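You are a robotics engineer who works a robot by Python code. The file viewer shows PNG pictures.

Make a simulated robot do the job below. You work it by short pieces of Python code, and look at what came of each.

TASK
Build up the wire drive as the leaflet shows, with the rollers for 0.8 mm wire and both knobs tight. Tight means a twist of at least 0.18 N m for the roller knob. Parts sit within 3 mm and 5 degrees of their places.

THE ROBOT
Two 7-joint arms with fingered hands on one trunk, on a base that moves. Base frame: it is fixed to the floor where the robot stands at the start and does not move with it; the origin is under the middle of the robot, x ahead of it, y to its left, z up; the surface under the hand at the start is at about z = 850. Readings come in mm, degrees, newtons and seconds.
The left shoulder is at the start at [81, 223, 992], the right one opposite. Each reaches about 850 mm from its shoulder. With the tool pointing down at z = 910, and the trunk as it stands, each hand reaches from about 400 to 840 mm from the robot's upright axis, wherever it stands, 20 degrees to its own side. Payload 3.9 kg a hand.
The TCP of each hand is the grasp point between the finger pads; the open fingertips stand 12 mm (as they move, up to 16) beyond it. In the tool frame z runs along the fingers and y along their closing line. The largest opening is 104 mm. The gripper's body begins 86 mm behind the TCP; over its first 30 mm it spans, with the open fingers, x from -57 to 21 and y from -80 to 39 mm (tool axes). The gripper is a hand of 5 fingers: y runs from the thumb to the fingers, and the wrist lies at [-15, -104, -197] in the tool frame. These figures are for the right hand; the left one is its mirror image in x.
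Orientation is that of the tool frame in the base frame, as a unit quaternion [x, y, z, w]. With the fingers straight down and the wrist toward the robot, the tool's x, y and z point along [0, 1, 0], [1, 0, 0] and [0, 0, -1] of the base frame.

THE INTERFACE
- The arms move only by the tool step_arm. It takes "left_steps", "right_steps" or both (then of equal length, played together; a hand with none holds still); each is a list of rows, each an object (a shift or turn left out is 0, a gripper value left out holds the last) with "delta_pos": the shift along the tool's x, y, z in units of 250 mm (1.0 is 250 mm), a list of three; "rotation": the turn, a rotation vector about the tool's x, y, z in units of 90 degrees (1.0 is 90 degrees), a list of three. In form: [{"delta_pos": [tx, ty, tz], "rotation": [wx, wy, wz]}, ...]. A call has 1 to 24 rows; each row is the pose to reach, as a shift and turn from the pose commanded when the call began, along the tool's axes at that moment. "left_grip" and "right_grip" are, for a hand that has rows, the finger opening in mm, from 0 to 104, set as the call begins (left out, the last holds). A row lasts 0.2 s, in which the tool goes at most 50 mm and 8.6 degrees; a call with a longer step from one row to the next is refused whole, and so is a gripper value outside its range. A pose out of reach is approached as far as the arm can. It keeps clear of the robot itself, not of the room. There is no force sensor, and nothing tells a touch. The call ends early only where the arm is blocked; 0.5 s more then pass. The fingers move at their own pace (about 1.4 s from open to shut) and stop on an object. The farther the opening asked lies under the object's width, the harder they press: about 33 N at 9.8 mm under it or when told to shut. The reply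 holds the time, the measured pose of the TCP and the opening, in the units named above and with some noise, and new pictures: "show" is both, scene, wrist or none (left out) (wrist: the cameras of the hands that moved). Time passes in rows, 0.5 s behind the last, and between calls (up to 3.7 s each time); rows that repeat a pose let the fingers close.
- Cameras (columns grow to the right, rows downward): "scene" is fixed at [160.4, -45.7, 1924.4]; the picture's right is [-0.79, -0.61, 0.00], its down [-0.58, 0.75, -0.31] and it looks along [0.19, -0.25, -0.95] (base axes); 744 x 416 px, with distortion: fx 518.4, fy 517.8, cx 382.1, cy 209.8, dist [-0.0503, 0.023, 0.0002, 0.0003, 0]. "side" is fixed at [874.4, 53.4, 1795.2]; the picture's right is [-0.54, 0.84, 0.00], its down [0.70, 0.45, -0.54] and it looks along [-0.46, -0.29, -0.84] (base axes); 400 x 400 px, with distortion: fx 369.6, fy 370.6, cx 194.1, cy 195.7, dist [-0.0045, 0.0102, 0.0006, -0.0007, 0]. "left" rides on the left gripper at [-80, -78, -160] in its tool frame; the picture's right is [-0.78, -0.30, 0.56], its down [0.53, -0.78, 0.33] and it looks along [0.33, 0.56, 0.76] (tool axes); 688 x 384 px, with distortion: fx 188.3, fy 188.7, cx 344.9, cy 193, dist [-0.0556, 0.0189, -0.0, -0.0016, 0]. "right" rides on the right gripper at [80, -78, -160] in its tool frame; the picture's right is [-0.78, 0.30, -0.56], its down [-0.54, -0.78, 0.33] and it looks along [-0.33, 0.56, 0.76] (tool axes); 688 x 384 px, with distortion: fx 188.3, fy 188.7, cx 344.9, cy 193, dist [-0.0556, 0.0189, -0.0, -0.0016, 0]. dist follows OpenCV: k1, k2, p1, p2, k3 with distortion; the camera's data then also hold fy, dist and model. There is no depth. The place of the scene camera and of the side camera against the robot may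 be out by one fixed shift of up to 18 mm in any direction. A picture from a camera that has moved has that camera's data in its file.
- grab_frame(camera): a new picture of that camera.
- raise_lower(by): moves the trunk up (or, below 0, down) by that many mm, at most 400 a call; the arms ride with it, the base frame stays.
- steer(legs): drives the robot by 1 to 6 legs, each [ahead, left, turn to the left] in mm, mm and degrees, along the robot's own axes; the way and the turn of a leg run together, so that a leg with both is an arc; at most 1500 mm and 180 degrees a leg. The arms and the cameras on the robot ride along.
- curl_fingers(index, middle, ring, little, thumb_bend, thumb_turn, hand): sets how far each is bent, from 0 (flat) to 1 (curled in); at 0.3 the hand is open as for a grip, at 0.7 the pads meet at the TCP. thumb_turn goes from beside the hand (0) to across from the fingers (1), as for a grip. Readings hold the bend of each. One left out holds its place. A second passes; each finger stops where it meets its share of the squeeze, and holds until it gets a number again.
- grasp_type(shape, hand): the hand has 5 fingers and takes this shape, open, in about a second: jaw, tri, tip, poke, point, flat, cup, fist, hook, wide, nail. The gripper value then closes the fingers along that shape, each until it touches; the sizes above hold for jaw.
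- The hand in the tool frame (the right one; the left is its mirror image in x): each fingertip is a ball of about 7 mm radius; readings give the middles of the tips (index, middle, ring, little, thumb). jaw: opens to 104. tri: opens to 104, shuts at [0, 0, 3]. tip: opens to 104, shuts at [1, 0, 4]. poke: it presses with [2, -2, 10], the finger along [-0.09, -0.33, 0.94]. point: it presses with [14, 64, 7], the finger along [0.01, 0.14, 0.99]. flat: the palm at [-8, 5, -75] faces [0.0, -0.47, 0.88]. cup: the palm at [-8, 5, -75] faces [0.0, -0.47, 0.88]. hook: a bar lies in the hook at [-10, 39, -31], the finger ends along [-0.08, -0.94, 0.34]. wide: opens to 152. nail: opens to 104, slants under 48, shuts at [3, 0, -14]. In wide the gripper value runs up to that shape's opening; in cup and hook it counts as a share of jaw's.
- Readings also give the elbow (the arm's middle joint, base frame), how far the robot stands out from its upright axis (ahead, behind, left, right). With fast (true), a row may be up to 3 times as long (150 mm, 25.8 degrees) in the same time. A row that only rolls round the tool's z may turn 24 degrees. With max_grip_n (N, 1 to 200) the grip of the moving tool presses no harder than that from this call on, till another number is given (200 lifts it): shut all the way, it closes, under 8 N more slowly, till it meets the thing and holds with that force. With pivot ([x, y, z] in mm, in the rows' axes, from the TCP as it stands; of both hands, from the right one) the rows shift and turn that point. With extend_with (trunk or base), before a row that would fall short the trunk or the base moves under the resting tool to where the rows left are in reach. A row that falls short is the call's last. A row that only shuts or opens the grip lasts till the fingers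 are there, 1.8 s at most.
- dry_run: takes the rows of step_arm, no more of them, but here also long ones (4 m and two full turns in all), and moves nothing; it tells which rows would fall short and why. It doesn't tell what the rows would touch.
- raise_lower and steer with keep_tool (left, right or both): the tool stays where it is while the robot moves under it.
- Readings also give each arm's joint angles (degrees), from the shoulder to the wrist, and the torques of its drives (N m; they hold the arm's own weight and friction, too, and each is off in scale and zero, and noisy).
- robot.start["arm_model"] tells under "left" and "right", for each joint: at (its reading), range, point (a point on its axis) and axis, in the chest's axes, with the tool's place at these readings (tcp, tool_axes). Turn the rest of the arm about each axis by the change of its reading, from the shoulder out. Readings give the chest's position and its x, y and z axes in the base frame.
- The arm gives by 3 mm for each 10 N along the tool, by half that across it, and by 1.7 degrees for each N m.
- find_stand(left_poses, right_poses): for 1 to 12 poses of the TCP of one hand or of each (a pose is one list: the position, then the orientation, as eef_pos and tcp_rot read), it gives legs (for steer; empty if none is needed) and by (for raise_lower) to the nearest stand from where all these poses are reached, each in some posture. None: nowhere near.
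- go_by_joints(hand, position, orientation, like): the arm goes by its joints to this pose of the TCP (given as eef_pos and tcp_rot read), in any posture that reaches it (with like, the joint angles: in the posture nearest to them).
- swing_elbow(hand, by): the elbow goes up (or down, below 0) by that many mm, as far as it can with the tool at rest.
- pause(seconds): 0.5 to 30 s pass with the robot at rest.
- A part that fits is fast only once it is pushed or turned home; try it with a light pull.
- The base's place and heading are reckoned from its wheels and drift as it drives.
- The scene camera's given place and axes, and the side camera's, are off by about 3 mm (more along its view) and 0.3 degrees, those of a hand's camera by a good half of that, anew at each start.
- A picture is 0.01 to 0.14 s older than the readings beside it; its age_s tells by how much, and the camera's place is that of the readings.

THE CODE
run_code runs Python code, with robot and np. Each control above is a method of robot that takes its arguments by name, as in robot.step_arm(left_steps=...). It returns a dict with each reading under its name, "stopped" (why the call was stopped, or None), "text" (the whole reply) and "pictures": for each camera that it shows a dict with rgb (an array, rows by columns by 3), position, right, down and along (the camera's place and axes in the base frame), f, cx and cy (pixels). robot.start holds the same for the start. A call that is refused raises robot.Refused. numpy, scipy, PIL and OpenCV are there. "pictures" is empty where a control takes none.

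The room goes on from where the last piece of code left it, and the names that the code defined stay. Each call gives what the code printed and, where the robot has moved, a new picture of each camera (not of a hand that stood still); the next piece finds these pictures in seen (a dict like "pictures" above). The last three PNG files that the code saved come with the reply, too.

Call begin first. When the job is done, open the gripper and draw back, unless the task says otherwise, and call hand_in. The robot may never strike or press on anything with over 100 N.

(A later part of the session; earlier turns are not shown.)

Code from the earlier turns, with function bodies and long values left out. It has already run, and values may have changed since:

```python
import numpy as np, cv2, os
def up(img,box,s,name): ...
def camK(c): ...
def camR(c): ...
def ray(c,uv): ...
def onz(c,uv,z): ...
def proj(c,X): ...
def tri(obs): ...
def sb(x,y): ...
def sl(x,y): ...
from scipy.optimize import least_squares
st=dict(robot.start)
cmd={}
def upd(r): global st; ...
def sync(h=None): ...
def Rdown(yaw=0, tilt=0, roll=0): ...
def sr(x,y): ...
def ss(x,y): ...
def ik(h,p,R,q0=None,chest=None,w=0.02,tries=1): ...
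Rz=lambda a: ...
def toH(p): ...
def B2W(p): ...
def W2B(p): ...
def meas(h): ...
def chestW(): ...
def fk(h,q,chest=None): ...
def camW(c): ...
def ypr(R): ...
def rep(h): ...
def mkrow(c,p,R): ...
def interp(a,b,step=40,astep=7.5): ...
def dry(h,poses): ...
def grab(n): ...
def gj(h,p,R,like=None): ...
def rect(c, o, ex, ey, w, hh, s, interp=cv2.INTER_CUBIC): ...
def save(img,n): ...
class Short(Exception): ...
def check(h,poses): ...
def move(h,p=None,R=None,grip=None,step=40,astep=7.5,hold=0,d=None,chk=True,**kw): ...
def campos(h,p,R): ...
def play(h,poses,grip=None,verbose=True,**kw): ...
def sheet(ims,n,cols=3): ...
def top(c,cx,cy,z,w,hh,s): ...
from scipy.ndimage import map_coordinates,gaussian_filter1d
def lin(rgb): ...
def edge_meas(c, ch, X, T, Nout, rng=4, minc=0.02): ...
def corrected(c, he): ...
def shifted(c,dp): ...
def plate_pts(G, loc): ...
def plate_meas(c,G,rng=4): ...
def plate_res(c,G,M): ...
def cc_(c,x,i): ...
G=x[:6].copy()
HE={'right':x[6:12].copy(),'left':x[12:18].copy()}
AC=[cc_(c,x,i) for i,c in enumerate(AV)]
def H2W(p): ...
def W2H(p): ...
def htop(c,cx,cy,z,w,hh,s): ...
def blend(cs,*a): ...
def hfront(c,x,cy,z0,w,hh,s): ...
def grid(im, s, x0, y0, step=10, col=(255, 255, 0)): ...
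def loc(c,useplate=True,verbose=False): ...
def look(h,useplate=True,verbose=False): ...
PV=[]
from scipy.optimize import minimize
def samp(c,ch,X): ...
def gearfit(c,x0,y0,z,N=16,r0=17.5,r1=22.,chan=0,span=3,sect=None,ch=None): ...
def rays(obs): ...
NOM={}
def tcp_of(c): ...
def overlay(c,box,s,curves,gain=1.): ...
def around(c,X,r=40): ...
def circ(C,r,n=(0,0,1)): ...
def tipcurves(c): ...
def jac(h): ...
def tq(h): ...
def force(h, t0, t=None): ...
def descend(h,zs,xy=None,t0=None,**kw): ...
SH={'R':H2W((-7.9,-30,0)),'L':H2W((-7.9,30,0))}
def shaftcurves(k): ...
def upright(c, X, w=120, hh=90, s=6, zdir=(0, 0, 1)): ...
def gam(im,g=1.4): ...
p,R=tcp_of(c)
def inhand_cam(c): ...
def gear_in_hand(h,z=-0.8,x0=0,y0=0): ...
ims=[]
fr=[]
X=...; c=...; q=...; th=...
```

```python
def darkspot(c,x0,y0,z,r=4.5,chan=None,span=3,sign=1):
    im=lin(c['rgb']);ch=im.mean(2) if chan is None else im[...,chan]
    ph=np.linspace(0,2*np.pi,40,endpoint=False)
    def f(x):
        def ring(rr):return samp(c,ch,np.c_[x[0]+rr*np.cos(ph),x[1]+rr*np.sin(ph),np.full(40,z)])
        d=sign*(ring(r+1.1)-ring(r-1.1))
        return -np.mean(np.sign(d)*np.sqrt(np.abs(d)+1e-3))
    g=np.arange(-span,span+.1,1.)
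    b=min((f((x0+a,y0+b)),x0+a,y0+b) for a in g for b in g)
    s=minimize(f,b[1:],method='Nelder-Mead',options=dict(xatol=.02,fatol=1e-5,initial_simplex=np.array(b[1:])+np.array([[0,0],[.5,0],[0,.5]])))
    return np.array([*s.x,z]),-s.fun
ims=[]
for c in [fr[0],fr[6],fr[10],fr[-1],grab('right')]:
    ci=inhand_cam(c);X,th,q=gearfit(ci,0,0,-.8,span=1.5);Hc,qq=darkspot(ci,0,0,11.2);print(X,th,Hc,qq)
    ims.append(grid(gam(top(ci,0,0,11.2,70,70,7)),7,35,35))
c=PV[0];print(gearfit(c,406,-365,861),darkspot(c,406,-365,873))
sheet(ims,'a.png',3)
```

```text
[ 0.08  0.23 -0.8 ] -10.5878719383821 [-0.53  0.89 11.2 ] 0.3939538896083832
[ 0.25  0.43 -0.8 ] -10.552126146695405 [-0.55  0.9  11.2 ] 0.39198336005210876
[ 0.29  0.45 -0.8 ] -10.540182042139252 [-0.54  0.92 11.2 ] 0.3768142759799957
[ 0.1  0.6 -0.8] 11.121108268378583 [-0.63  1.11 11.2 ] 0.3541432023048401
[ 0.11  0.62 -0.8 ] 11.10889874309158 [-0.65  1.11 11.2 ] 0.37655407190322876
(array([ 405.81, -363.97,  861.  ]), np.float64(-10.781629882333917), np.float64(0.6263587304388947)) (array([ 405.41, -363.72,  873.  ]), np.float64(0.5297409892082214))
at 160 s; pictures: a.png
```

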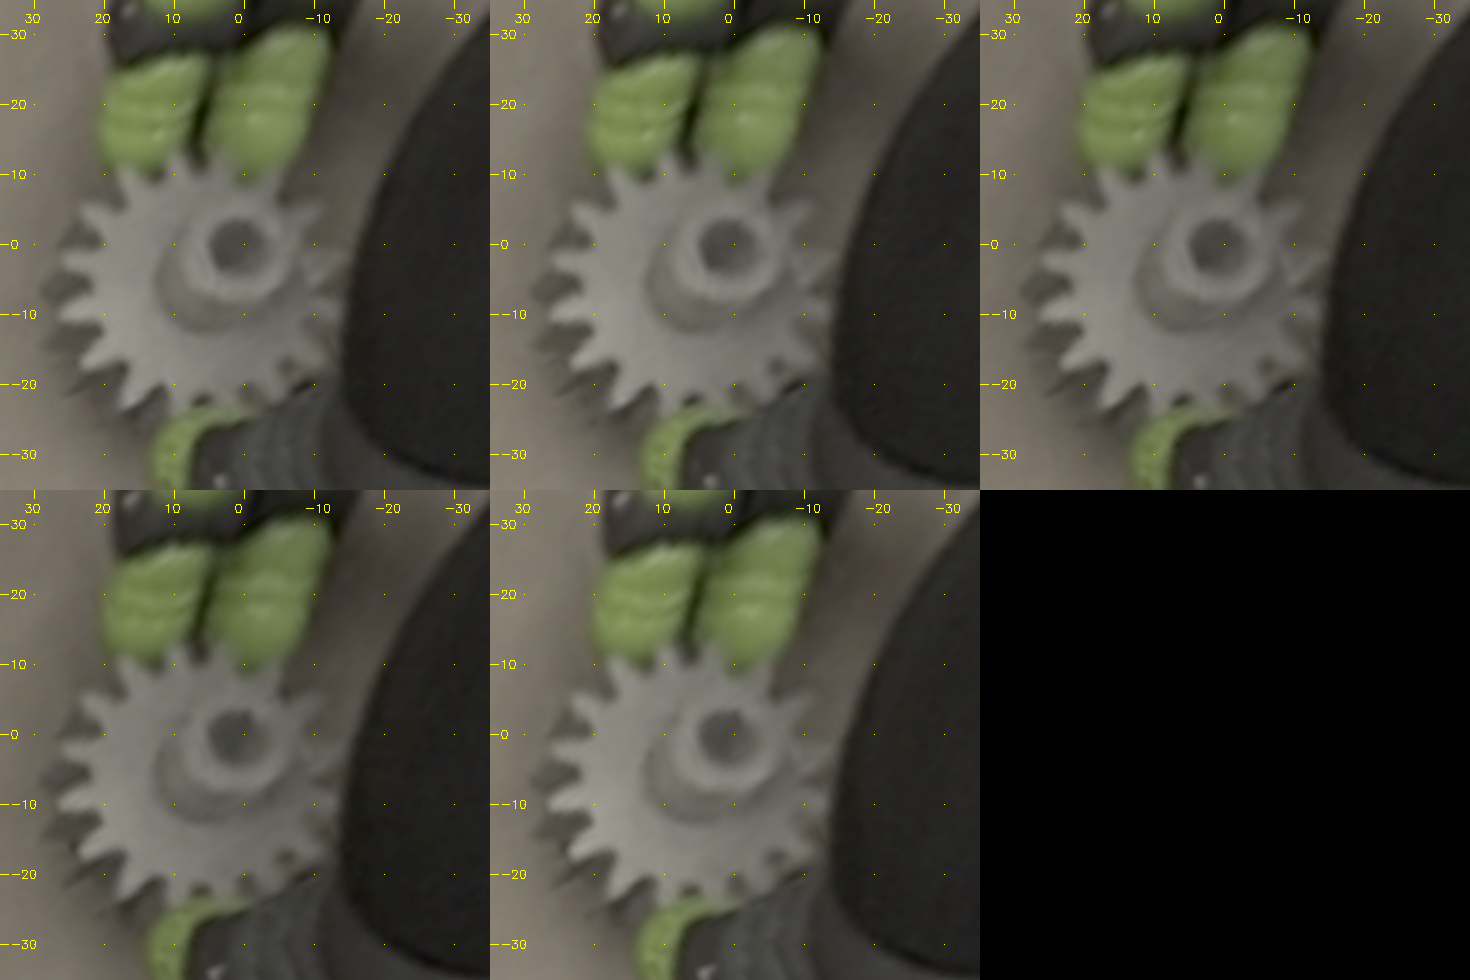

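```python
def carry(h,wps,wmin,step=12,astep=2.5):
    for p,R in wps:
        move(h,p,R,step=step,astep=astep)
        if st[h+'_width']<wmin: raise Exception('lost it')
Rg=Rdown(9.8)
carry('right',[((400,-350,900),cmd['right'][1])],30,step=7)
print(gear_in_hand('right')[:3])
carry('right',[((470,-170,925),Rg),((480,-130,963),Rg),((SH['R'][0],SH['R'][1],963),Rg)],30)
upd(robot.pause(seconds=.5))
print(gear_in_hand('right')[:3])
def gear_two(hw,z,X0):
    cs=[look('right',True,True),look('left',True,True)];ob=[];ths=[]
    for c in cs:
        X,th,q=gearfit(c,X0[0],X0[1],z);ob.append((c,X));ths.append(th);print('  ',X,th,q)
    Y,e=rays(ob);print('gear',Y,'H',W2H(Y),e)
    return Y,ths,cs
Y,ths,cs=gear_two('right',962.3,SH['R'])
def gearcurves(Y,th,N=16):
    a=np.radians(th+np.arange(N)*360/N);out=[]
    for t in a: out.append((np.array([Y+[r*np.cos(t),r*np.sin(t),0] for r in(17,22.5)]),(255,0,0)))
    return out+[(circ(Y+[0,0,10.8],7.6),(255,0,0))]
sheet([overlay(c,around(c,Y-[0,0,15],r),s,shaftcurves('R')+gearcurves(Y,ths[0]),1.4) for c,r,s in zip(cs,(40,80),(10,5))],'a.png',2)
```

```text
right t 161.6 pos [ 399.43 -348.03  901.  ] ytr [ 2.03 -0.09  0.07] err [-0.57  1.97  1.  ] [ 0.06  0.1  -0.1 ] w 37.5 q [ 73.  89. -82. 128.  55. -54.  50.] stop None
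(array([ 0.23, -0.22, -0.8 ]), np.float64(-9.375896422124352), np.float64(0.6681001485388685))
right t 166.1 pos [ 468.72 -169.91  924.6 ] ytr [9.64 0.14 0.18] err [-1.28  0.09 -0.4 ] [ 0.2  -0.11 -0.16] w 36.3 q [ 81.  55. -81. 122.  51. -73.  62.] stop None
right t 167.5 pos [ 480.85 -128.84  963.2 ] ytr [9.48 0.14 0.18] err [0.85 1.16 0.2 ] [ 0.2  -0.11 -0.32] w 36.2 q [ 85.  47. -79. 119.  55. -80.  64.] stop None
right t 170.0 pos [483.28 -26.46 963.3 ] ytr [10.05  0.07  0.09] err [0.47 1.41 0.3 ] [ 0.1  -0.06  0.25] w 36.0 q [ 86.  29. -80. 112.  51. -86.  72.] stop None
(array([-0.06,  0.57, -0.8 ]), np.float64(-11.203528622768625), np.float64(0.6044497677202425))
loc 102 [ 0.01 -0.95 -0.14 -0.05  0.01 -0.04]
loc 57 [-0.35  0.58 -1.1   0.04  0.02  0.01]
   [482.53 -25.3  962.3 ] -1.171460890693459 0.6042696735335156
   [483.27 -23.42 962.3 ] 1.190802811374733 0.47097623960787993
gear [484.41 -26.21 959.94] H [ -6.29 -28.35  51.74] [0.49 0.49]
at 170 s; pictures: scene, right, side, a.png
```

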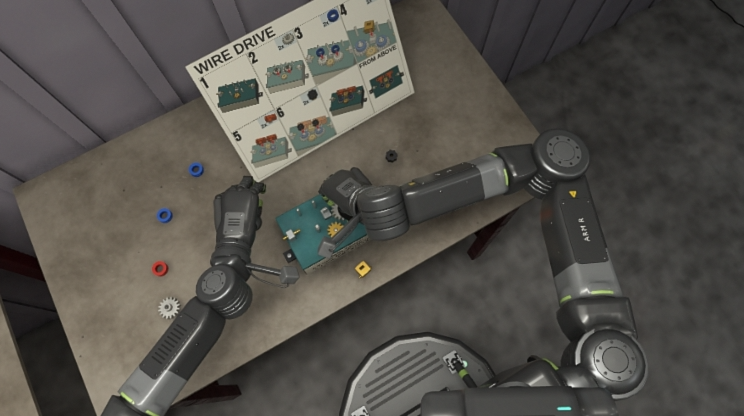

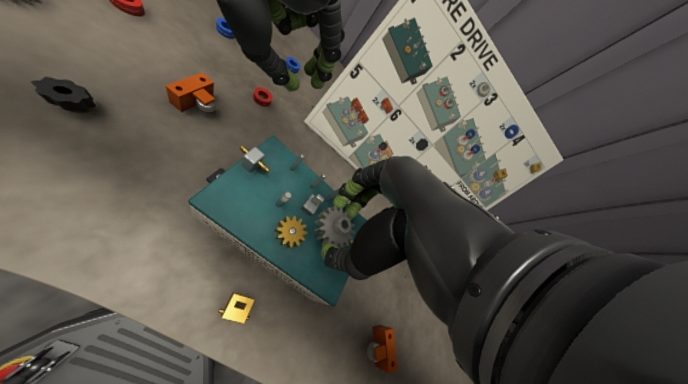

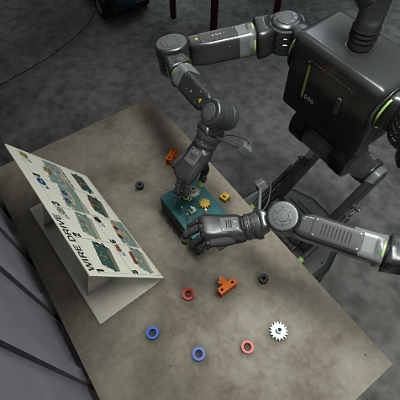

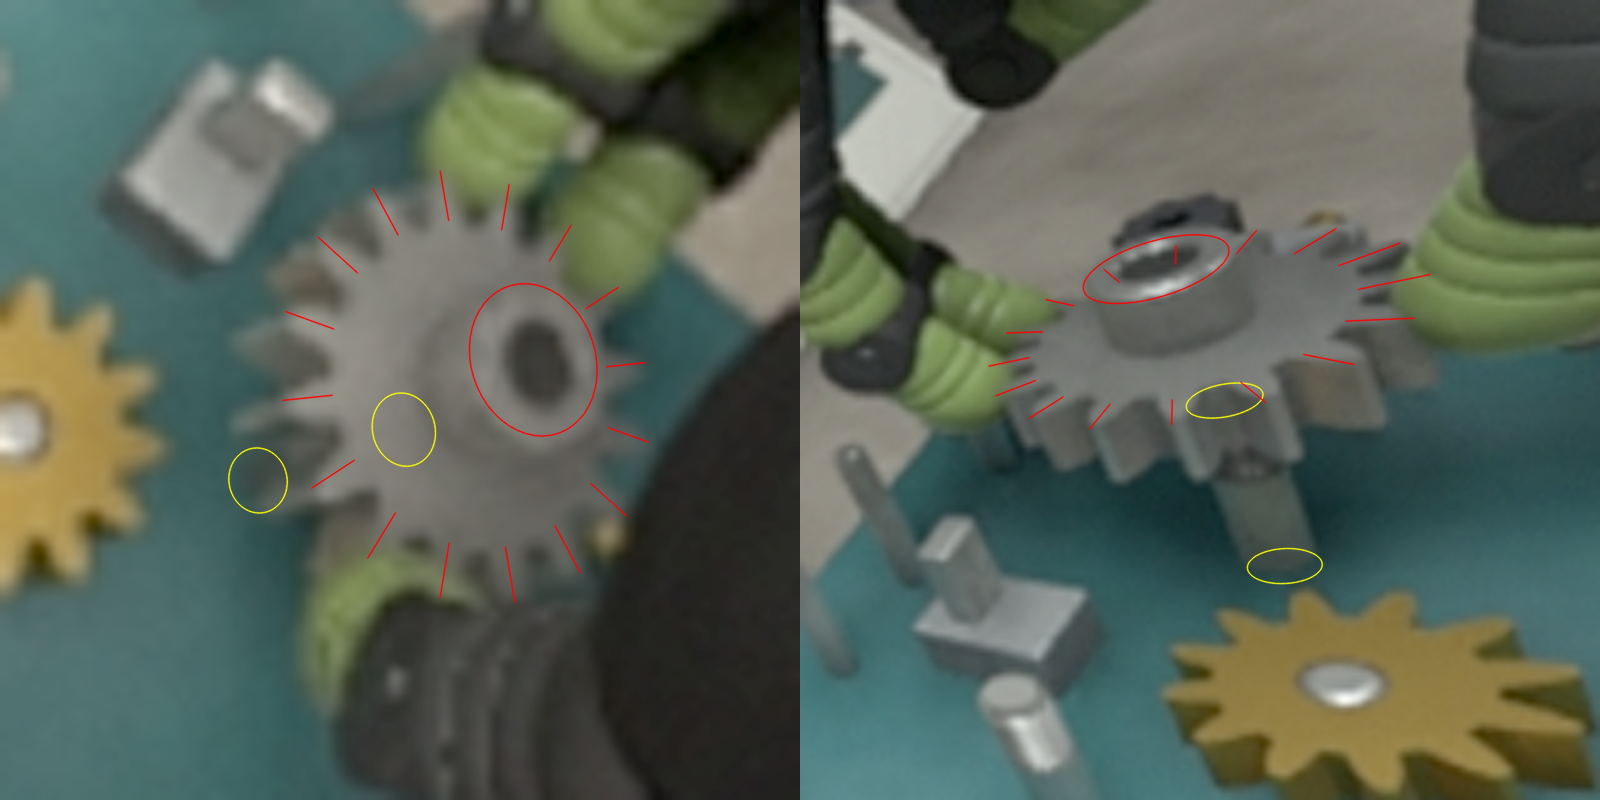

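```python
CYL=[[-7.9,30,4,1,33],[-7.9,-30,4,1,33],[41.4,47,3,1,33],[41.4,13,3,1,33],[41.4,-13,3,1,33],[41.4,-47,3,1,33]]
CYL=np.array(CYL,float);CYLON=np.ones(6,bool)
def tealch(c):
    im=lin(c['rgb']);return ((im[...,1]+im[...,2])/2-im[...,0])/(im.mean(2)*0+1)
def cyl_pts(c,cy,zs,sd):
    C=H2W(np.c_[np.broadcast_to(cy[...,0],zs.shape),np.broadcast_to(cy[...,1],zs.shape),zs]);d=C-c['position'];d[:,2]=0;d/=np.linalg.norm(d,axis=1)[:,None]
    N=np.cross(d,[0,0,1])*np.reshape(sd,(-1,1));return C+N*np.reshape(cy[...,2],(-1,1)),N
def cyl_meas(c,rng=2.5):
    ch=tealch(c);out=[np.zeros((0,7))]
    for k,cy in enumerate(CYL):
        if not CYLON[k]:continue
        zs=np.arange(cy[3],cy[4],2.)
        L=np.linalg.norm(proj(c,H2W((cy[0],cy[1],cy[3])))-proj(c,H2W((cy[0],cy[1],cy[4]))))
        if L<8: continue
        res=[];oks=np.ones(len(zs),bool)
        for sd in(1,-1):
            X,N=cyl_pts(c,cy,zs,sd)
            uv,n,ok,sg=edge_meas(c,-ch,X,np.array([0,0,1.]),N,rng,0.012)
            q=uv+n*2.5;ok&=map_coordinates(ch,[q[:,1],q[:,0]],order=1)>0.07
            oks&=ok;res.append(np.c_[np.full(len(zs),k),zs,np.full(len(zs),sd),uv,n])
        wpx=np.linalg.norm(res[0][:,3:5]-res[1][:,3:5],axis=1);w0=np.linalg.norm(proj(c,cyl_pts(c,cy,zs,1)[0])-proj(c,cyl_pts(c,cy,zs,-1)[0]),axis=1)
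        oks&=np.abs(wpx-w0)<1.5+.1*w0
        out+=[r[oks] for r in res]
    return np.vstack(out)
def cyl_res(c,M,CY=None):
    if len(M)==0:return np.zeros(0)
    CY=CYL if CY is None else CY
    X,N=cyl_pts(c,CY[M[:,0].astype(int)],M[:,1],M[:,2]);return ((proj(c,X)-M[:,3:5])*M[:,5:7]).sum(1)
Mc=[cyl_meas(c) for c in AC];print([len(m) for m in Mc])
def f(x):
    CY=CYL.copy();CY[:,:3]=x.reshape(6,3);return np.concatenate([cyl_res(c,m,CY)/.3 for c,m in zip(AC,Mc)])
s=least_squares(f,CYL[:,:3].ravel(),loss='soft_l1');print(s.x.reshape(6,3),np.median(np.abs(s.fun))*.3)
for k,z,r in[(0,36,3.5),(1,36,3.5)]:
    ob=[(c,darkspot(c,*H2W((CYL[k,0],CYL[k,1],0))[:2],G[2]+z,r,sign=-1,span=1)[0]) for c in AC[:6]+AC[9:15]];Y,e=rays(ob);print(W2H(Y),e)
```

```text
[184, 138, 128, 160, 138, 176, 84, 142, 88, 184, 156, 124, 160, 138, 188, 144]
[[ -7.92  30.1    3.88]
 [ -8.01 -29.83   3.89]
 [ 41.21  47.22   2.93]
 [ 40.9   13.16   2.97]
 [ 41.02 -12.74   2.88]
 [ 40.96 -46.78   2.92]] 0.11815998920540344
[-7.87 30.15 35.83] [0.16 0.28 0.16 0.31 0.2  0.42 0.14 0.21 0.12 0.23 0.24 0.17]
[ -7.65 -29.87  35.47] [0.21 0.31 1.03 0.34 0.39 0.24 0.3  0.2  0.35 0.35 0.17 0.26]
at 170 s; pictures: none, as the robot has not moved
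```

```python
CYL[:,:3]=[[-7.95,30.14,3.9],[-7.95,-29.86,3.9],[41,47.15,2.93],[41,13.15,2.93],[41,-12.85,2.93],[41,-46.85,2.93]]
SH={'R':H2W((-7.95,-29.86,0)),'L':H2W((-7.95,30.14,0))};PIN=H2W((-25.92,.12,12.2))
USEPIN=True
def loc(c,useplate=True,verbose=False):
    c0=corrected(c,HE[c['hand']]);d=np.zeros(6);n=(0,0,0);pin=None
    if useplate:
        for it in range(3):
            cc=shifted(c0,d)
            M=plate_meas(cc,G,3.5 if it==0 else 2);Mc=cyl_meas(cc,3.5 if it==0 else 2)
            if USEPIN and it==0:
                u=proj(cc,PIN)
                if 25<u[0]<663 and 20<u[1]<364:
                    im=lin(c['rgb']);X,th,q=gearfit(cc,PIN[0],PIN[1],PIN[2],12,12.5,17,span=1.5,ch=np.clip(im[...,0]-.3*im[...,2],0,1))
                    if q>.6 and np.linalg.norm(X-PIN)<3.5: pin=proj(cc,X);pth=th
            n=(len(M),len(Mc),pin is not None)
            if n[0]+n[1]<25: d=np.zeros(6);break
            def f(d):
                cc=shifted(c0,d)
                r=[plate_res(cc,G,M)/.45 if len(M) else [],cyl_res(cc,Mc)/.45,d/[.7,.7,.8,.08,.08,.08]]
                if pin is not None:r+=[(proj(cc,PIN)-pin)/.45]*6
                return np.concatenate(r)
            s=least_squares(f,d,loss='soft_l1');d=s.x
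        if verbose and n[0]+n[1]>=25:
            sd=np.sqrt(np.diag(np.linalg.inv(s.jac.T@s.jac)));print('loc',c['hand'],n,d,'sd',sd[:3],'med',round(np.median(np.abs(s.fun))*.45,2),'pinion',None if pin is None else round(pth-G[3],1))
    c2=shifted(c0,d);c2['d']=d;c2['n']=n;c2['raw']=c;return c2
def hub_two(X0,z,show=True):
    cs=[look('right',True,True),look('left',True,True)];ob=[]
    for c in cs:
        X,q=darkspot(c,X0[0],X0[1],z+10.8,4.5,span=4);ob.append((c,X));print('  ',X,round(q,2))
    Y,e=rays(ob);print('hub top H',W2H(Y),e)
    return Y,cs
Yh,cs=hub_two(SH['R']+[1,1.5,0],961.5)
X,th,q=gearfit(cs[0],Yh[0],Yh[1],Yh[2]-10.8);print('teeth H',W2H(X),th-G[3],q,'tcp',W2H(tcp_of(cs[0])[0]),W2H(cmd['right'][0]))
sheet([overlay(c,around(c,X-[0,0,15],r),s,shaftcurves('R')+shaftcurves('L')+gearcurves(X,th),1.4) for c,r,s in zip(cs,(40,80),(10,5))],'a.png',2)
```

```text
loc right (102, 96, True) [-0.04 -0.91 -0.25 -0.04 -0.01 -0.08] sd [0.31 0.33 0.2 ] med 0.07 pinion 0.0
loc left (56, 82, True) [-0.31  0.44 -0.99  0.07  0.04  0.01] sd [0.19 0.24 0.28] med 0.09 pinion -0.1
   [483.2  -26.19 972.3 ] 0.45
   [482.55 -24.76 972.3 ] 0.44
hub top H [ -6.85 -28.9   62.71] [0.16 0.16]
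teeth H [ -7.04 -28.39  51.91] -1.699911231761871 0.6092556492559238 tcp [ -7.83 -28.12  54.4 ] [ -7.9 -30.   54.8]
at 170 s; pictures: a.png
```

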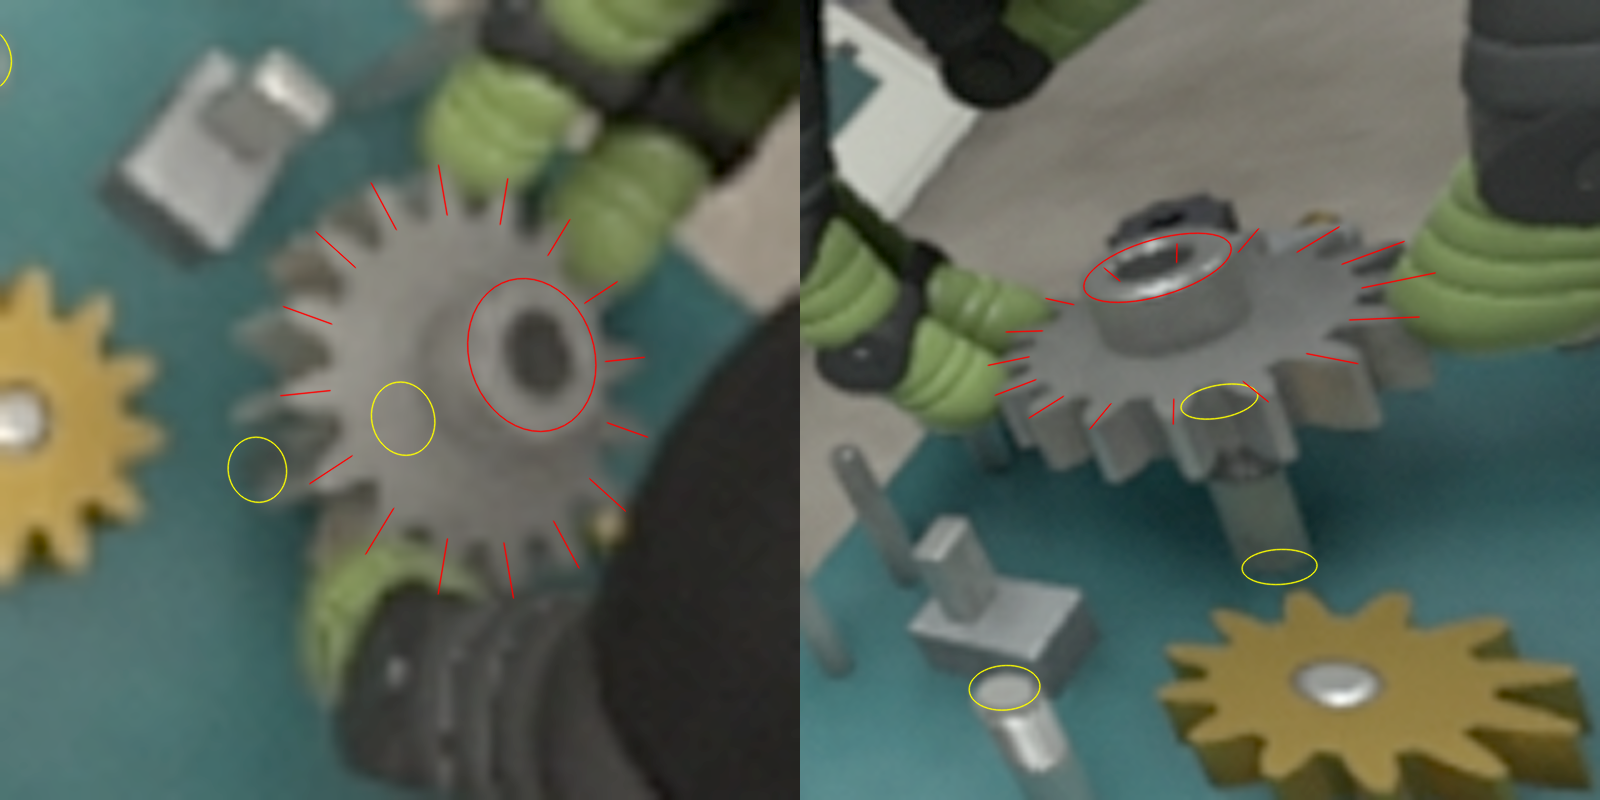

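```python
move('right',d=(-1.35,-1.0,-3),step=2,hold=1)
Yh,cs=hub_two(SH['R'],957)
X,th,q=gearfit(cs[0],Yh[0],Yh[1],Yh[2]-12);print('teeth H',W2H(X),th-G[3],q,'tcp',W2H(tcp_of(cs[0])[0]),W2H(cmd['right'][0]))
def gearcurves(Y,th,N=16):
    a=np.radians(th+np.arange(N)*360/N);out=[]
    for t in a: out.append((np.array([Y+[r*np.cos(t),r*np.sin(t),z] for r,z in((17,0),(22.5,0),(22.5,-10))]),(255,0,0)))
    return out+[(circ(Y+[0,0,12],7.6),(255,0,0))]
sheet([overlay(c,around(c,X-[0,0,5],r),s,shaftcurves('R')+gearcurves(X,th),1.4) for c,r,s in zip(cs,(40,57),(10,800/114))],'a.png',2)
```

```text
right t 171.1 pos [481.98 -26.45 962.  ] ytr [10.05  0.07  0.09] err [0.52 2.42 2.  ] [ 0.1  -0.06  0.25] w 36.0 q [ 85.  29. -81. 112.  51. -86.  72.] stop None
loc right (100, 88, True) [-0.65 -0.96 -0.87 -0.05  0.06 -0.06] sd [0.39 0.33 0.22] med 0.07 pinion 0.0
loc left (57, 82, True) [-0.34  0.51 -0.94  0.08  0.01 -0.  ] sd [0.18 0.24 0.27] med 0.1 pinion -0.1
   [483.63 -27.82 967.8 ] 0.43
   [483.52 -28.25 967.8 ] 0.48
hub top H [ -7.47 -29.74  60.09] [0.08 0.08]
teeth H [ -7.07 -29.65  48.09] -1.666017210294988 0.6316626067090281 tcp [ -8.71 -28.84  52.02] [ -9.26 -30.99  51.8 ]
at 171 s; pictures: scene, side, a.png
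```

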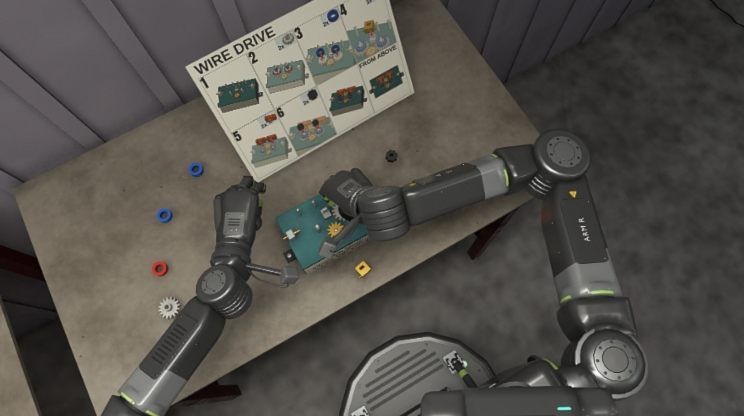

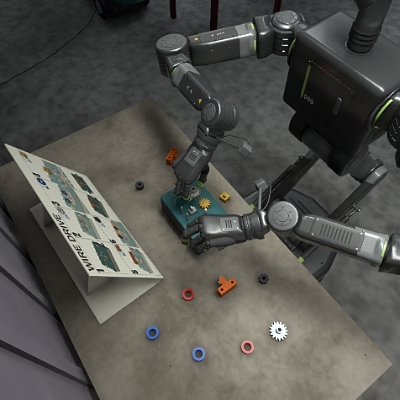

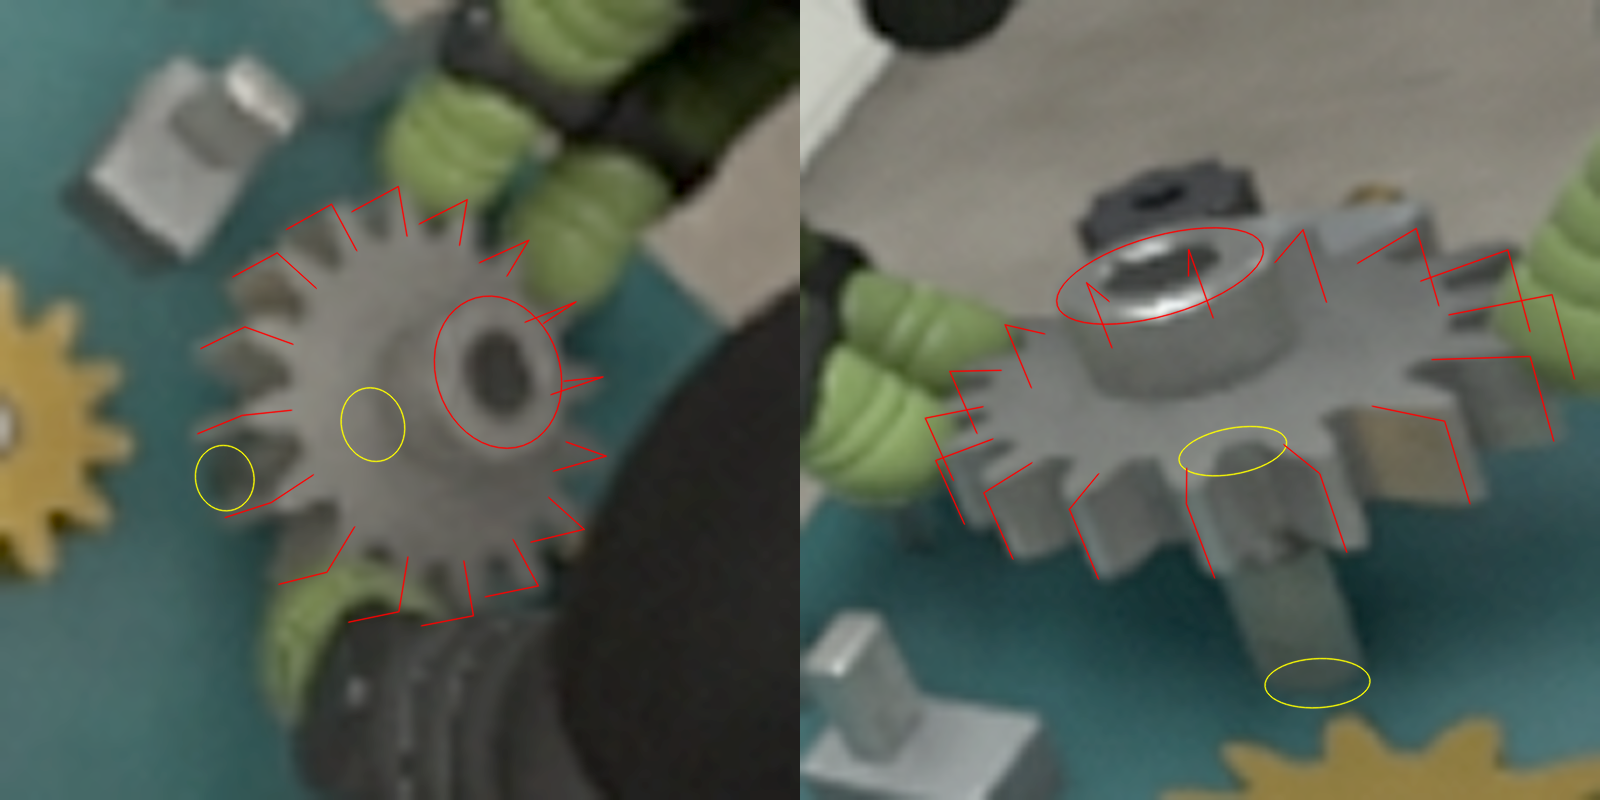

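```python
def insert(h,dzs,xy=(0,0),fmax=4,lag=2.2,t0=None,e0=None):
    ts=[];es=[]
    for i,dz in enumerate(dzs):
        move(h,d=(xy[0]*(i==0),xy[1]*(i==0),-dz),step=2,verbose=False)
        e=meas(h)[0]-cmd[h][0]
        if t0 is None or (i==1 and len(ts)==1):
            ts.append(tq(h));es.append(e);t0=np.mean(ts,0);e0=np.mean(es,0)
        F=force(h,t0);print('H z',round(W2H(cmd[h][0])[2],1),'err',e,'F',F,'w',st[h+'_width'])
        if -F[2]>fmax or (e-e0)[2]>lag and -F[2]>fmax/2: print('contact');return False,t0,e0
    return True,t0,e0
ok,t0,e0=insert('right',[1,1,1.5,1.5,1.5,1.5,2],xy=(-.4,-.3))
print(gear_in_hand('right')[:3])
Yh,cs=hub_two(SH['R'],948)
sheet([gam(upright(c,SH['R']+[0,0,35],80,80,9)) for c in cs],'a.png',2)
```

```text
H z 50.8 err [1.19 1.54 1.  ] F [0. 0. 0.] w 36.0
H z 49.8 err [ 0.33  2.05 -0.2 ] F [-0.36 -0.01  0.57] w 36.0
H z 48.3 err [0.13 1.75 0.6 ] F [ 0.81  0.38 -0.87] w 36.0
H z 46.8 err [1.06 0.51 0.6 ] F [-0.19 -0.27 -0.57] w 36.0
H z 45.3 err [0.03 1.71 2.1 ] F [-0.87  0.59 -2.14] w 36.5
H z 43.8 err [0.42 1.55 0.8 ] F [-1.1  -0.22 -0.22] w 36.5
H z 41.8 err [-0.78  1.59  1.3 ] F [-2.61 -1.01 -0.19] w 35.6
(array([ 0.1 , -0.08, -0.8 ]), np.float64(-10.20779064720132), np.float64(0.6322257284080699))
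loc right (98, 86, True) [ 0.24 -0.15 -0.79 -0.01 -0.   -0.1 ] sd [0.3  0.27 0.19] med 0.08 pinion -0.0
loc left (54, 82, True) [-0.36  0.31 -0.99  0.07  0.02  0.03] sd [0.18 0.25 0.27] med 0.08 pinion -0.1
   [482.78 -28.83 958.8 ] 0.43
   [482.63 -29.27 958.8 ] 0.47
hub top H [ -8.39 -30.7   51.17] [0.09 0.09]
at 175 s; pictures: scene, right, side, a.png
```

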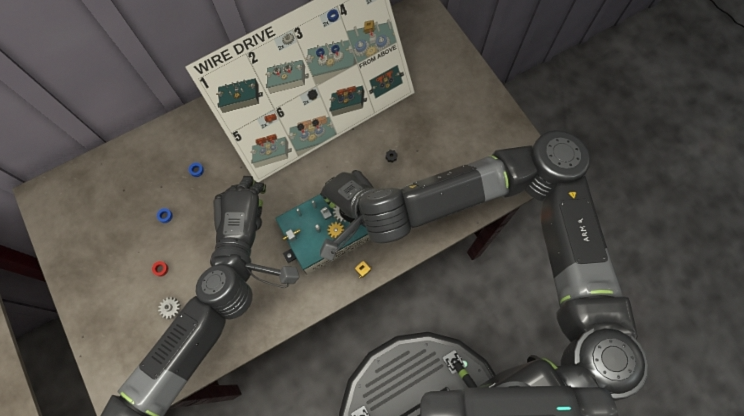

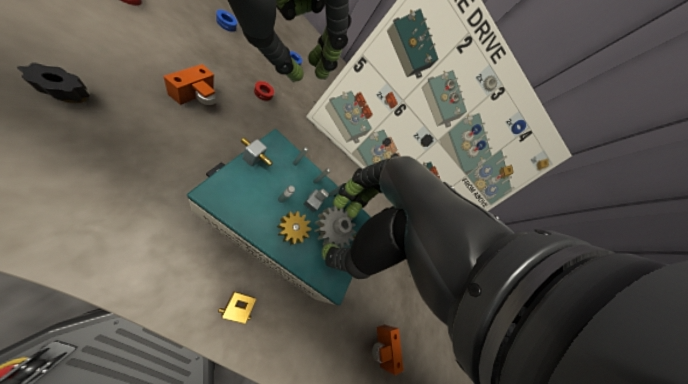

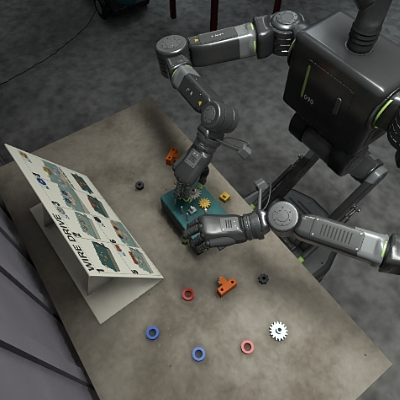

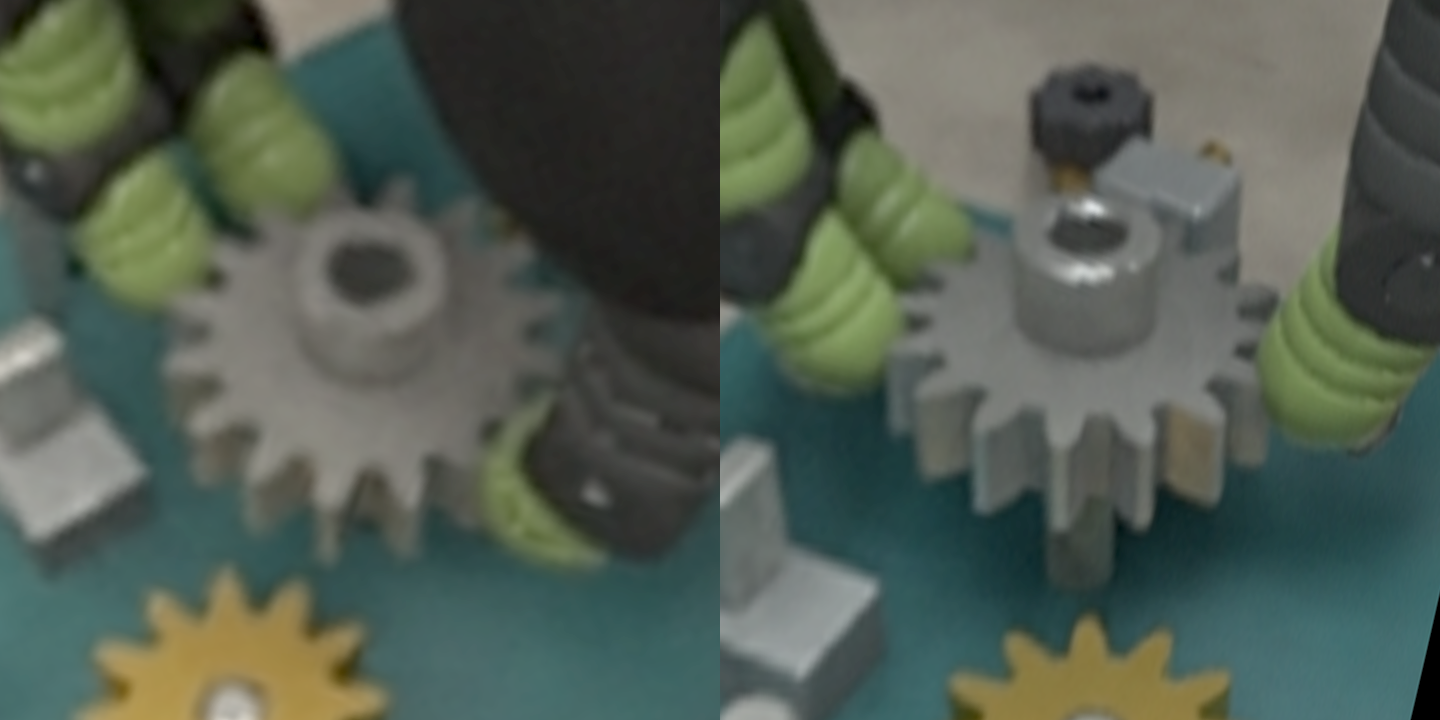

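```python
ok,t0,e0=insert('right',[3,3,3,3,2],xy=(.3,.6))
Yh,cs=hub_two(SH['R'],934)
X,th,q=gearfit(cs[0],Yh[0],Yh[1],Yh[2]-11.5);print('teeth H',W2H(X),th-G[3],q)
sheet([gam(upright(c,SH['R']+[0,0,25],110,90,7)) for c in cs],'a.png',2)
```

```text
H z 38.8 err [0.22 0.99 2.2 ] F [0. 0. 0.] w 36.3
H z 35.8 err [0.2  0.76 3.1 ] F [0.59 0.05 0.16] w 36.4
H z 32.8 err [-0.64  1.5   2.7 ] F [ 0.07  0.93 -2.02] w 36.4
H z 29.8 err [-0.29 -0.41  1.  ] F [-1.14  0.09 -0.43] w 36.4
H z 27.8 err [0.06 1.36 0.6 ] F [0.06 0.14 1.14] w 36.4
loc right (95, 80, True) [-0.72  0.06 -0.57  0.01  0.04 -0.09] sd [0.32 0.25 0.19] med 0.08 pinion 0.0
loc left (72, 84, True) [-0.23  0.38 -0.83  0.12  0.05  0.  ] sd [0.2  0.2  0.29] med 0.08 pinion -0.1
   [483.05 -28.24 944.8 ] 0.32
   [482.65 -28.14 944.8 ] 0.41
hub top H [ -7.88 -30.32  36.63] [0.17 0.17]
teeth H [ -7.42 -30.56  25.13] -1.1738367766915843 0.6218240833245215
at 179 s; pictures: scene, right, side, a.png
```

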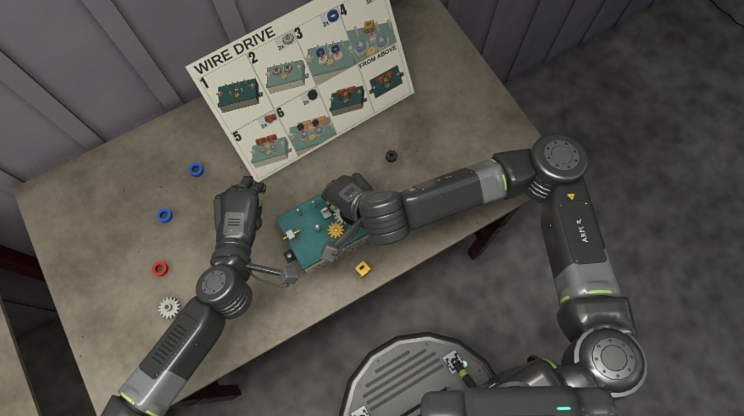

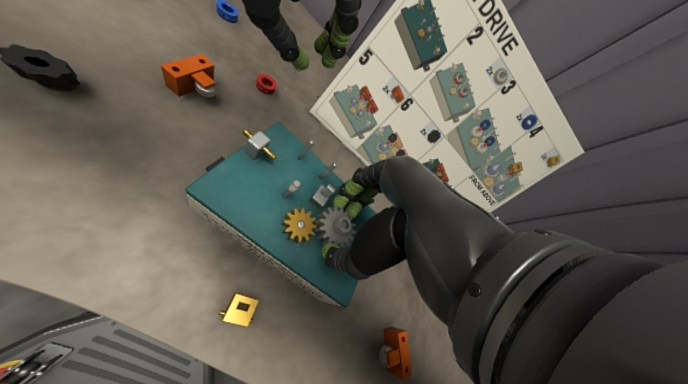

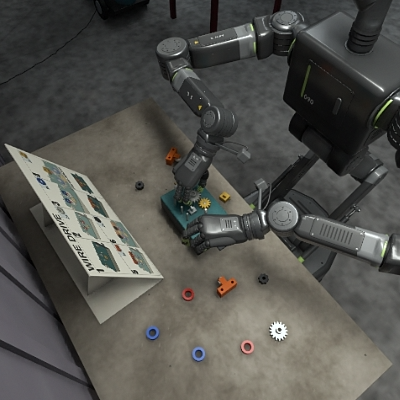

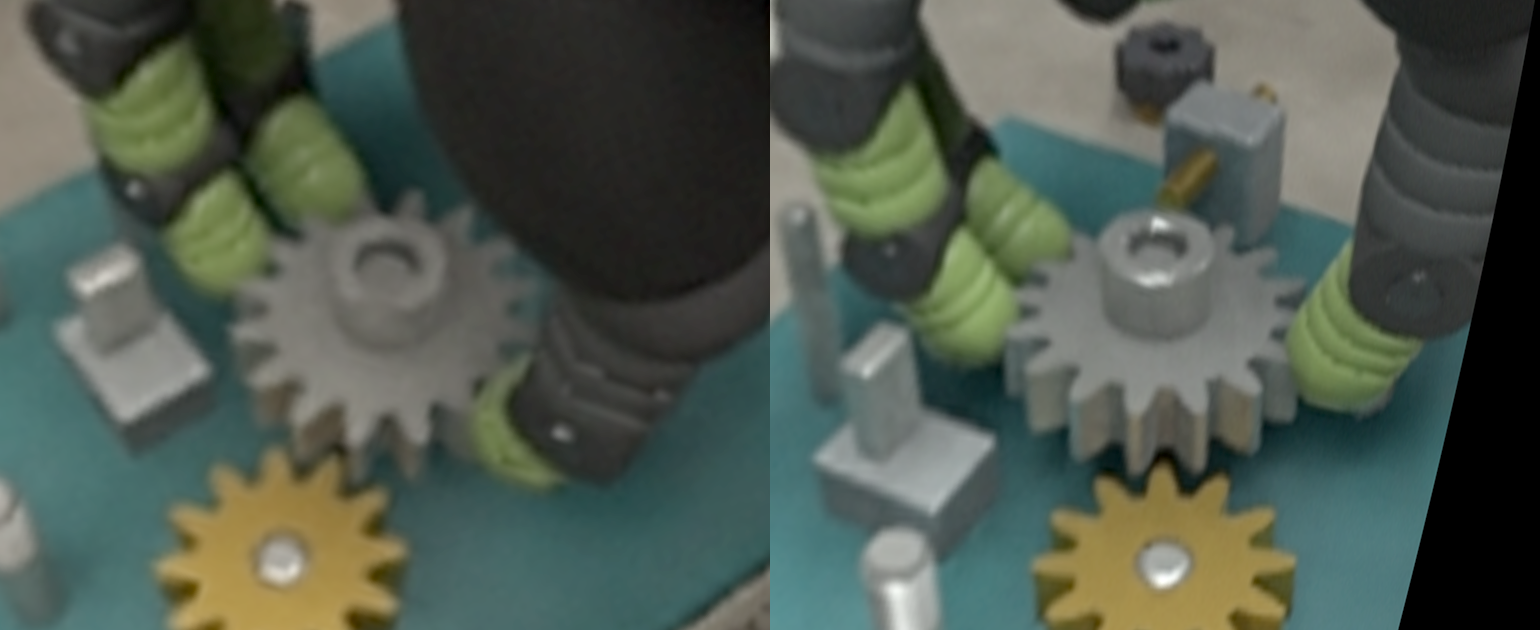

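```python
ok,t0,e0=insert('right',[1,1,2,2,2,2],fmax=3)
Yh,cs=hub_two(SH['R'],924)
sheet([gam(upright(c,SH['R']+[5,5,25],110,90,7)) for c in cs],'a.png',2)
```

```text
H z 26.8 err [-0.1  1.5  1.1] F [0. 0. 0.] w 36.6
H z 25.8 err [-1.07  1.22  0.6 ] F [ 0.07  0.19 -0.2 ] w 36.6
H z 23.8 err [-0.84  1.2   0.5 ] F [-1.5   0.14  1.19] w 36.6
H z 21.8 err [0.92 0.84 0.9 ] F [-0.23  0.31 -0.72] w 36.6
H z 19.8 err [0.72 0.54 0.8 ] F [-1.26 -1.38  1.11] w 36.6
H z 17.8 err [-0.27  1.11  0.7 ] F [-0.8  -0.55  0.87] w 36.6
loc right (95, 76, True) [ 0.34 -0.49 -1.14 -0.02 -0.   -0.05] sd [0.28 0.24 0.17] med 0.08 pinion -0.0
loc left (72, 78, True) [-0.24  0.22 -0.78  0.14  0.07  0.01] sd [0.22 0.21 0.31] med 0.11 pinion 0.1
   [487.07 -24.57 934.8 ] 0.08
   [486.66 -24.21 934.8 ] 0.16
hub top H [ -3.61 -26.83  26.25] [0.18 0.18]
at 182 s; pictures: scene, right, side, a.png
```

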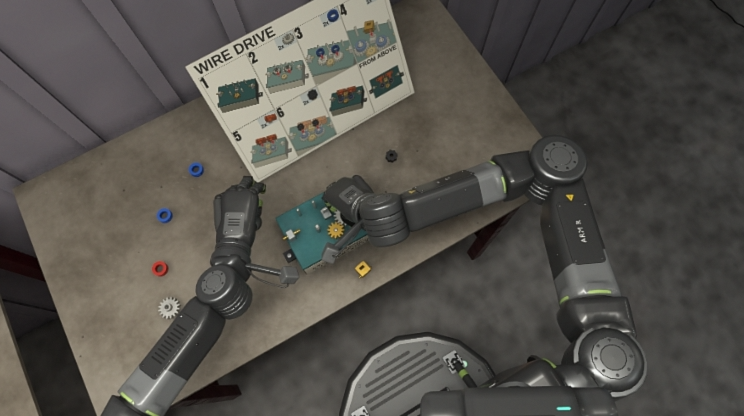

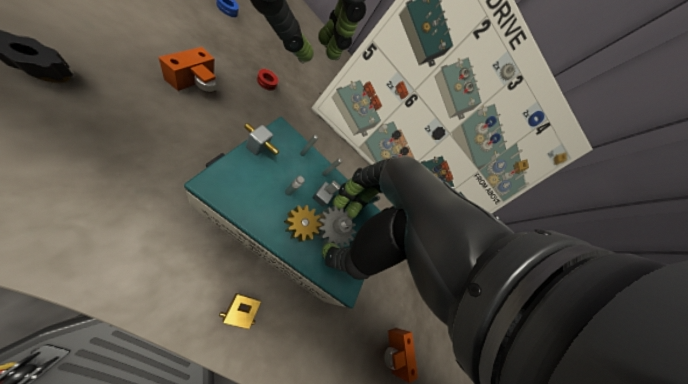

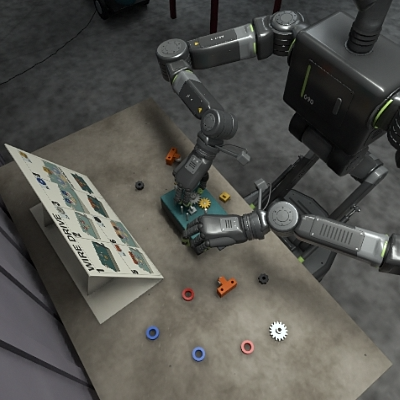

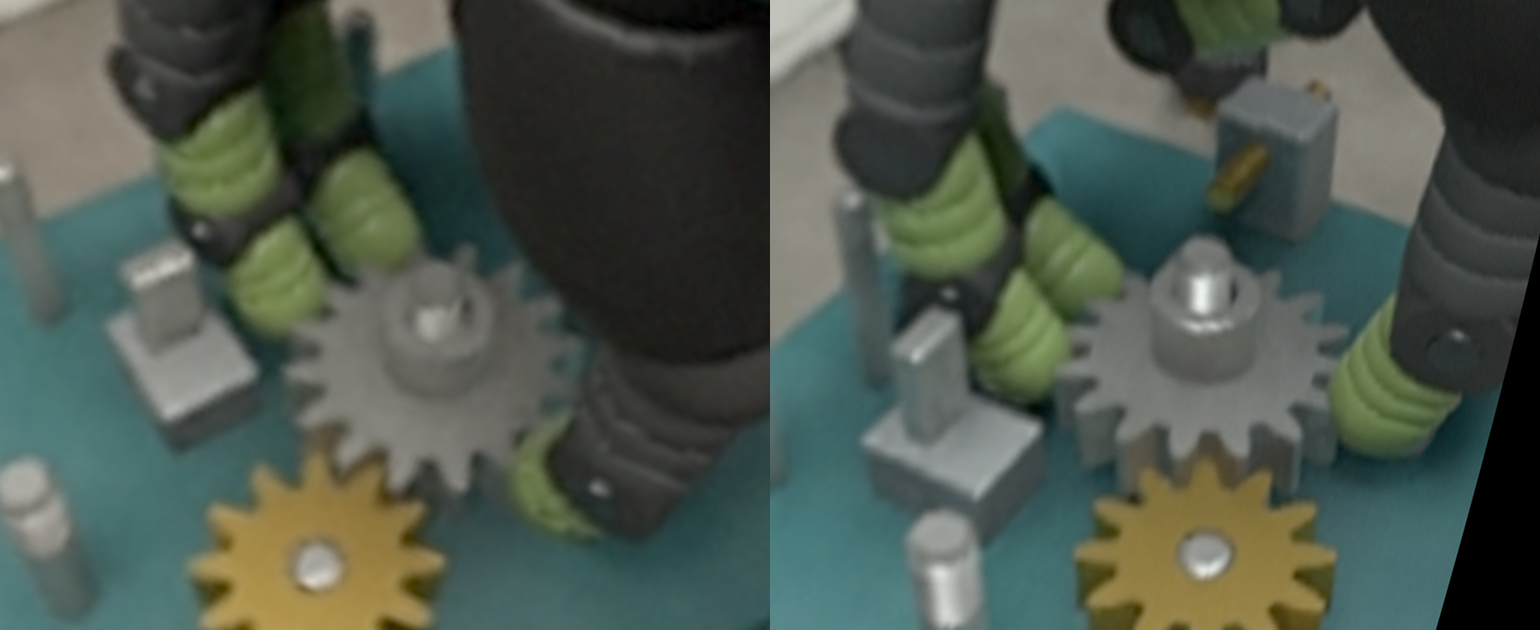

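```python
ok,t0,e0=insert('right',[1,1.5],fmax=3)
move('right',grip=46,hold=4)
print(force('right',t0))
move('right',d=(0,0,14),step=4)
move('right',d=(0,0,40),step=10,hold=1)
CYL[1,3]=24
cs=[look('right',True,True),look('left',True,True)]
ob=[]
for c in cs:
    X,th,q=gearfit(c,*SH['R'][:2],G[2]+10,sect=[(85,160)]);print(W2H(X),th-G[3],q);ob.append((c,X))
print(W2H(rays(ob)[0]))
sheet([overlay(c,around(c,SH['R']+[0,0,15],r),s,shaftcurves('R')+gearcurves(SH['R']+[0,0,10],th),1.4) for c,r,s in zip(cs,(32,50),(12.5,8))],'a.png',2)
```

```text
H z 16.8 err [0.09 2.34 2.3 ] F [0. 0. 0.] w 36.6
H z 15.3 err [-0.11 -0.34  0.7 ] F [-0.74 -0.35 -0.11] w 36.6
right t 184.4 pos [481.  -27.5 924. ] ytr [10.05  0.07  0.09] err [-0.36  1.07  0.5 ] [ 0.1  -0.06  0.25] w 47.0 q [ 81.  29. -83. 112.  46. -84.  73.] stop None
[ 1.4  -0.09 -0.26]
right t 185.7 pos [481.76 -26.44 939.3 ] ytr [10.05  0.07  0.09] err [0.39 2.14 1.8 ] [ 0.1  -0.06  0.25] w 47.0 q [ 84.  29. -82. 112.  48. -84.  73.] stop None
right t 187.1 pos [480.52 -27.38 978.9 ] ytr [10.05  0.07  0.09] err [-0.84  1.2   1.4 ] [ 0.1  -0.06  0.25] w 47.0 q [ 87.  29. -79. 112.  53. -88.  71.] stop None
loc right (109, 124, True) [ 0.31 -0.55 -0.11 -0.09 -0.04 -0.08] sd [0.35 0.4  0.22] med 0.09 pinion 0.4
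loc left (94, 96, True) [-0.18  0.36 -0.82  0.13  0.04 -0.03] sd [0.18 0.21 0.29] med 0.13 pinion 0.3
[ -7.41 -30.67  10.  ] -1.3624303955505221 0.6619914393942948
[ -9.76 -28.3   10.  ] 9.283956767258667 0.5945704550643773
[ -6.96 -31.73   6.48]
at 187 s; pictures: scene, right, side, a.png
```

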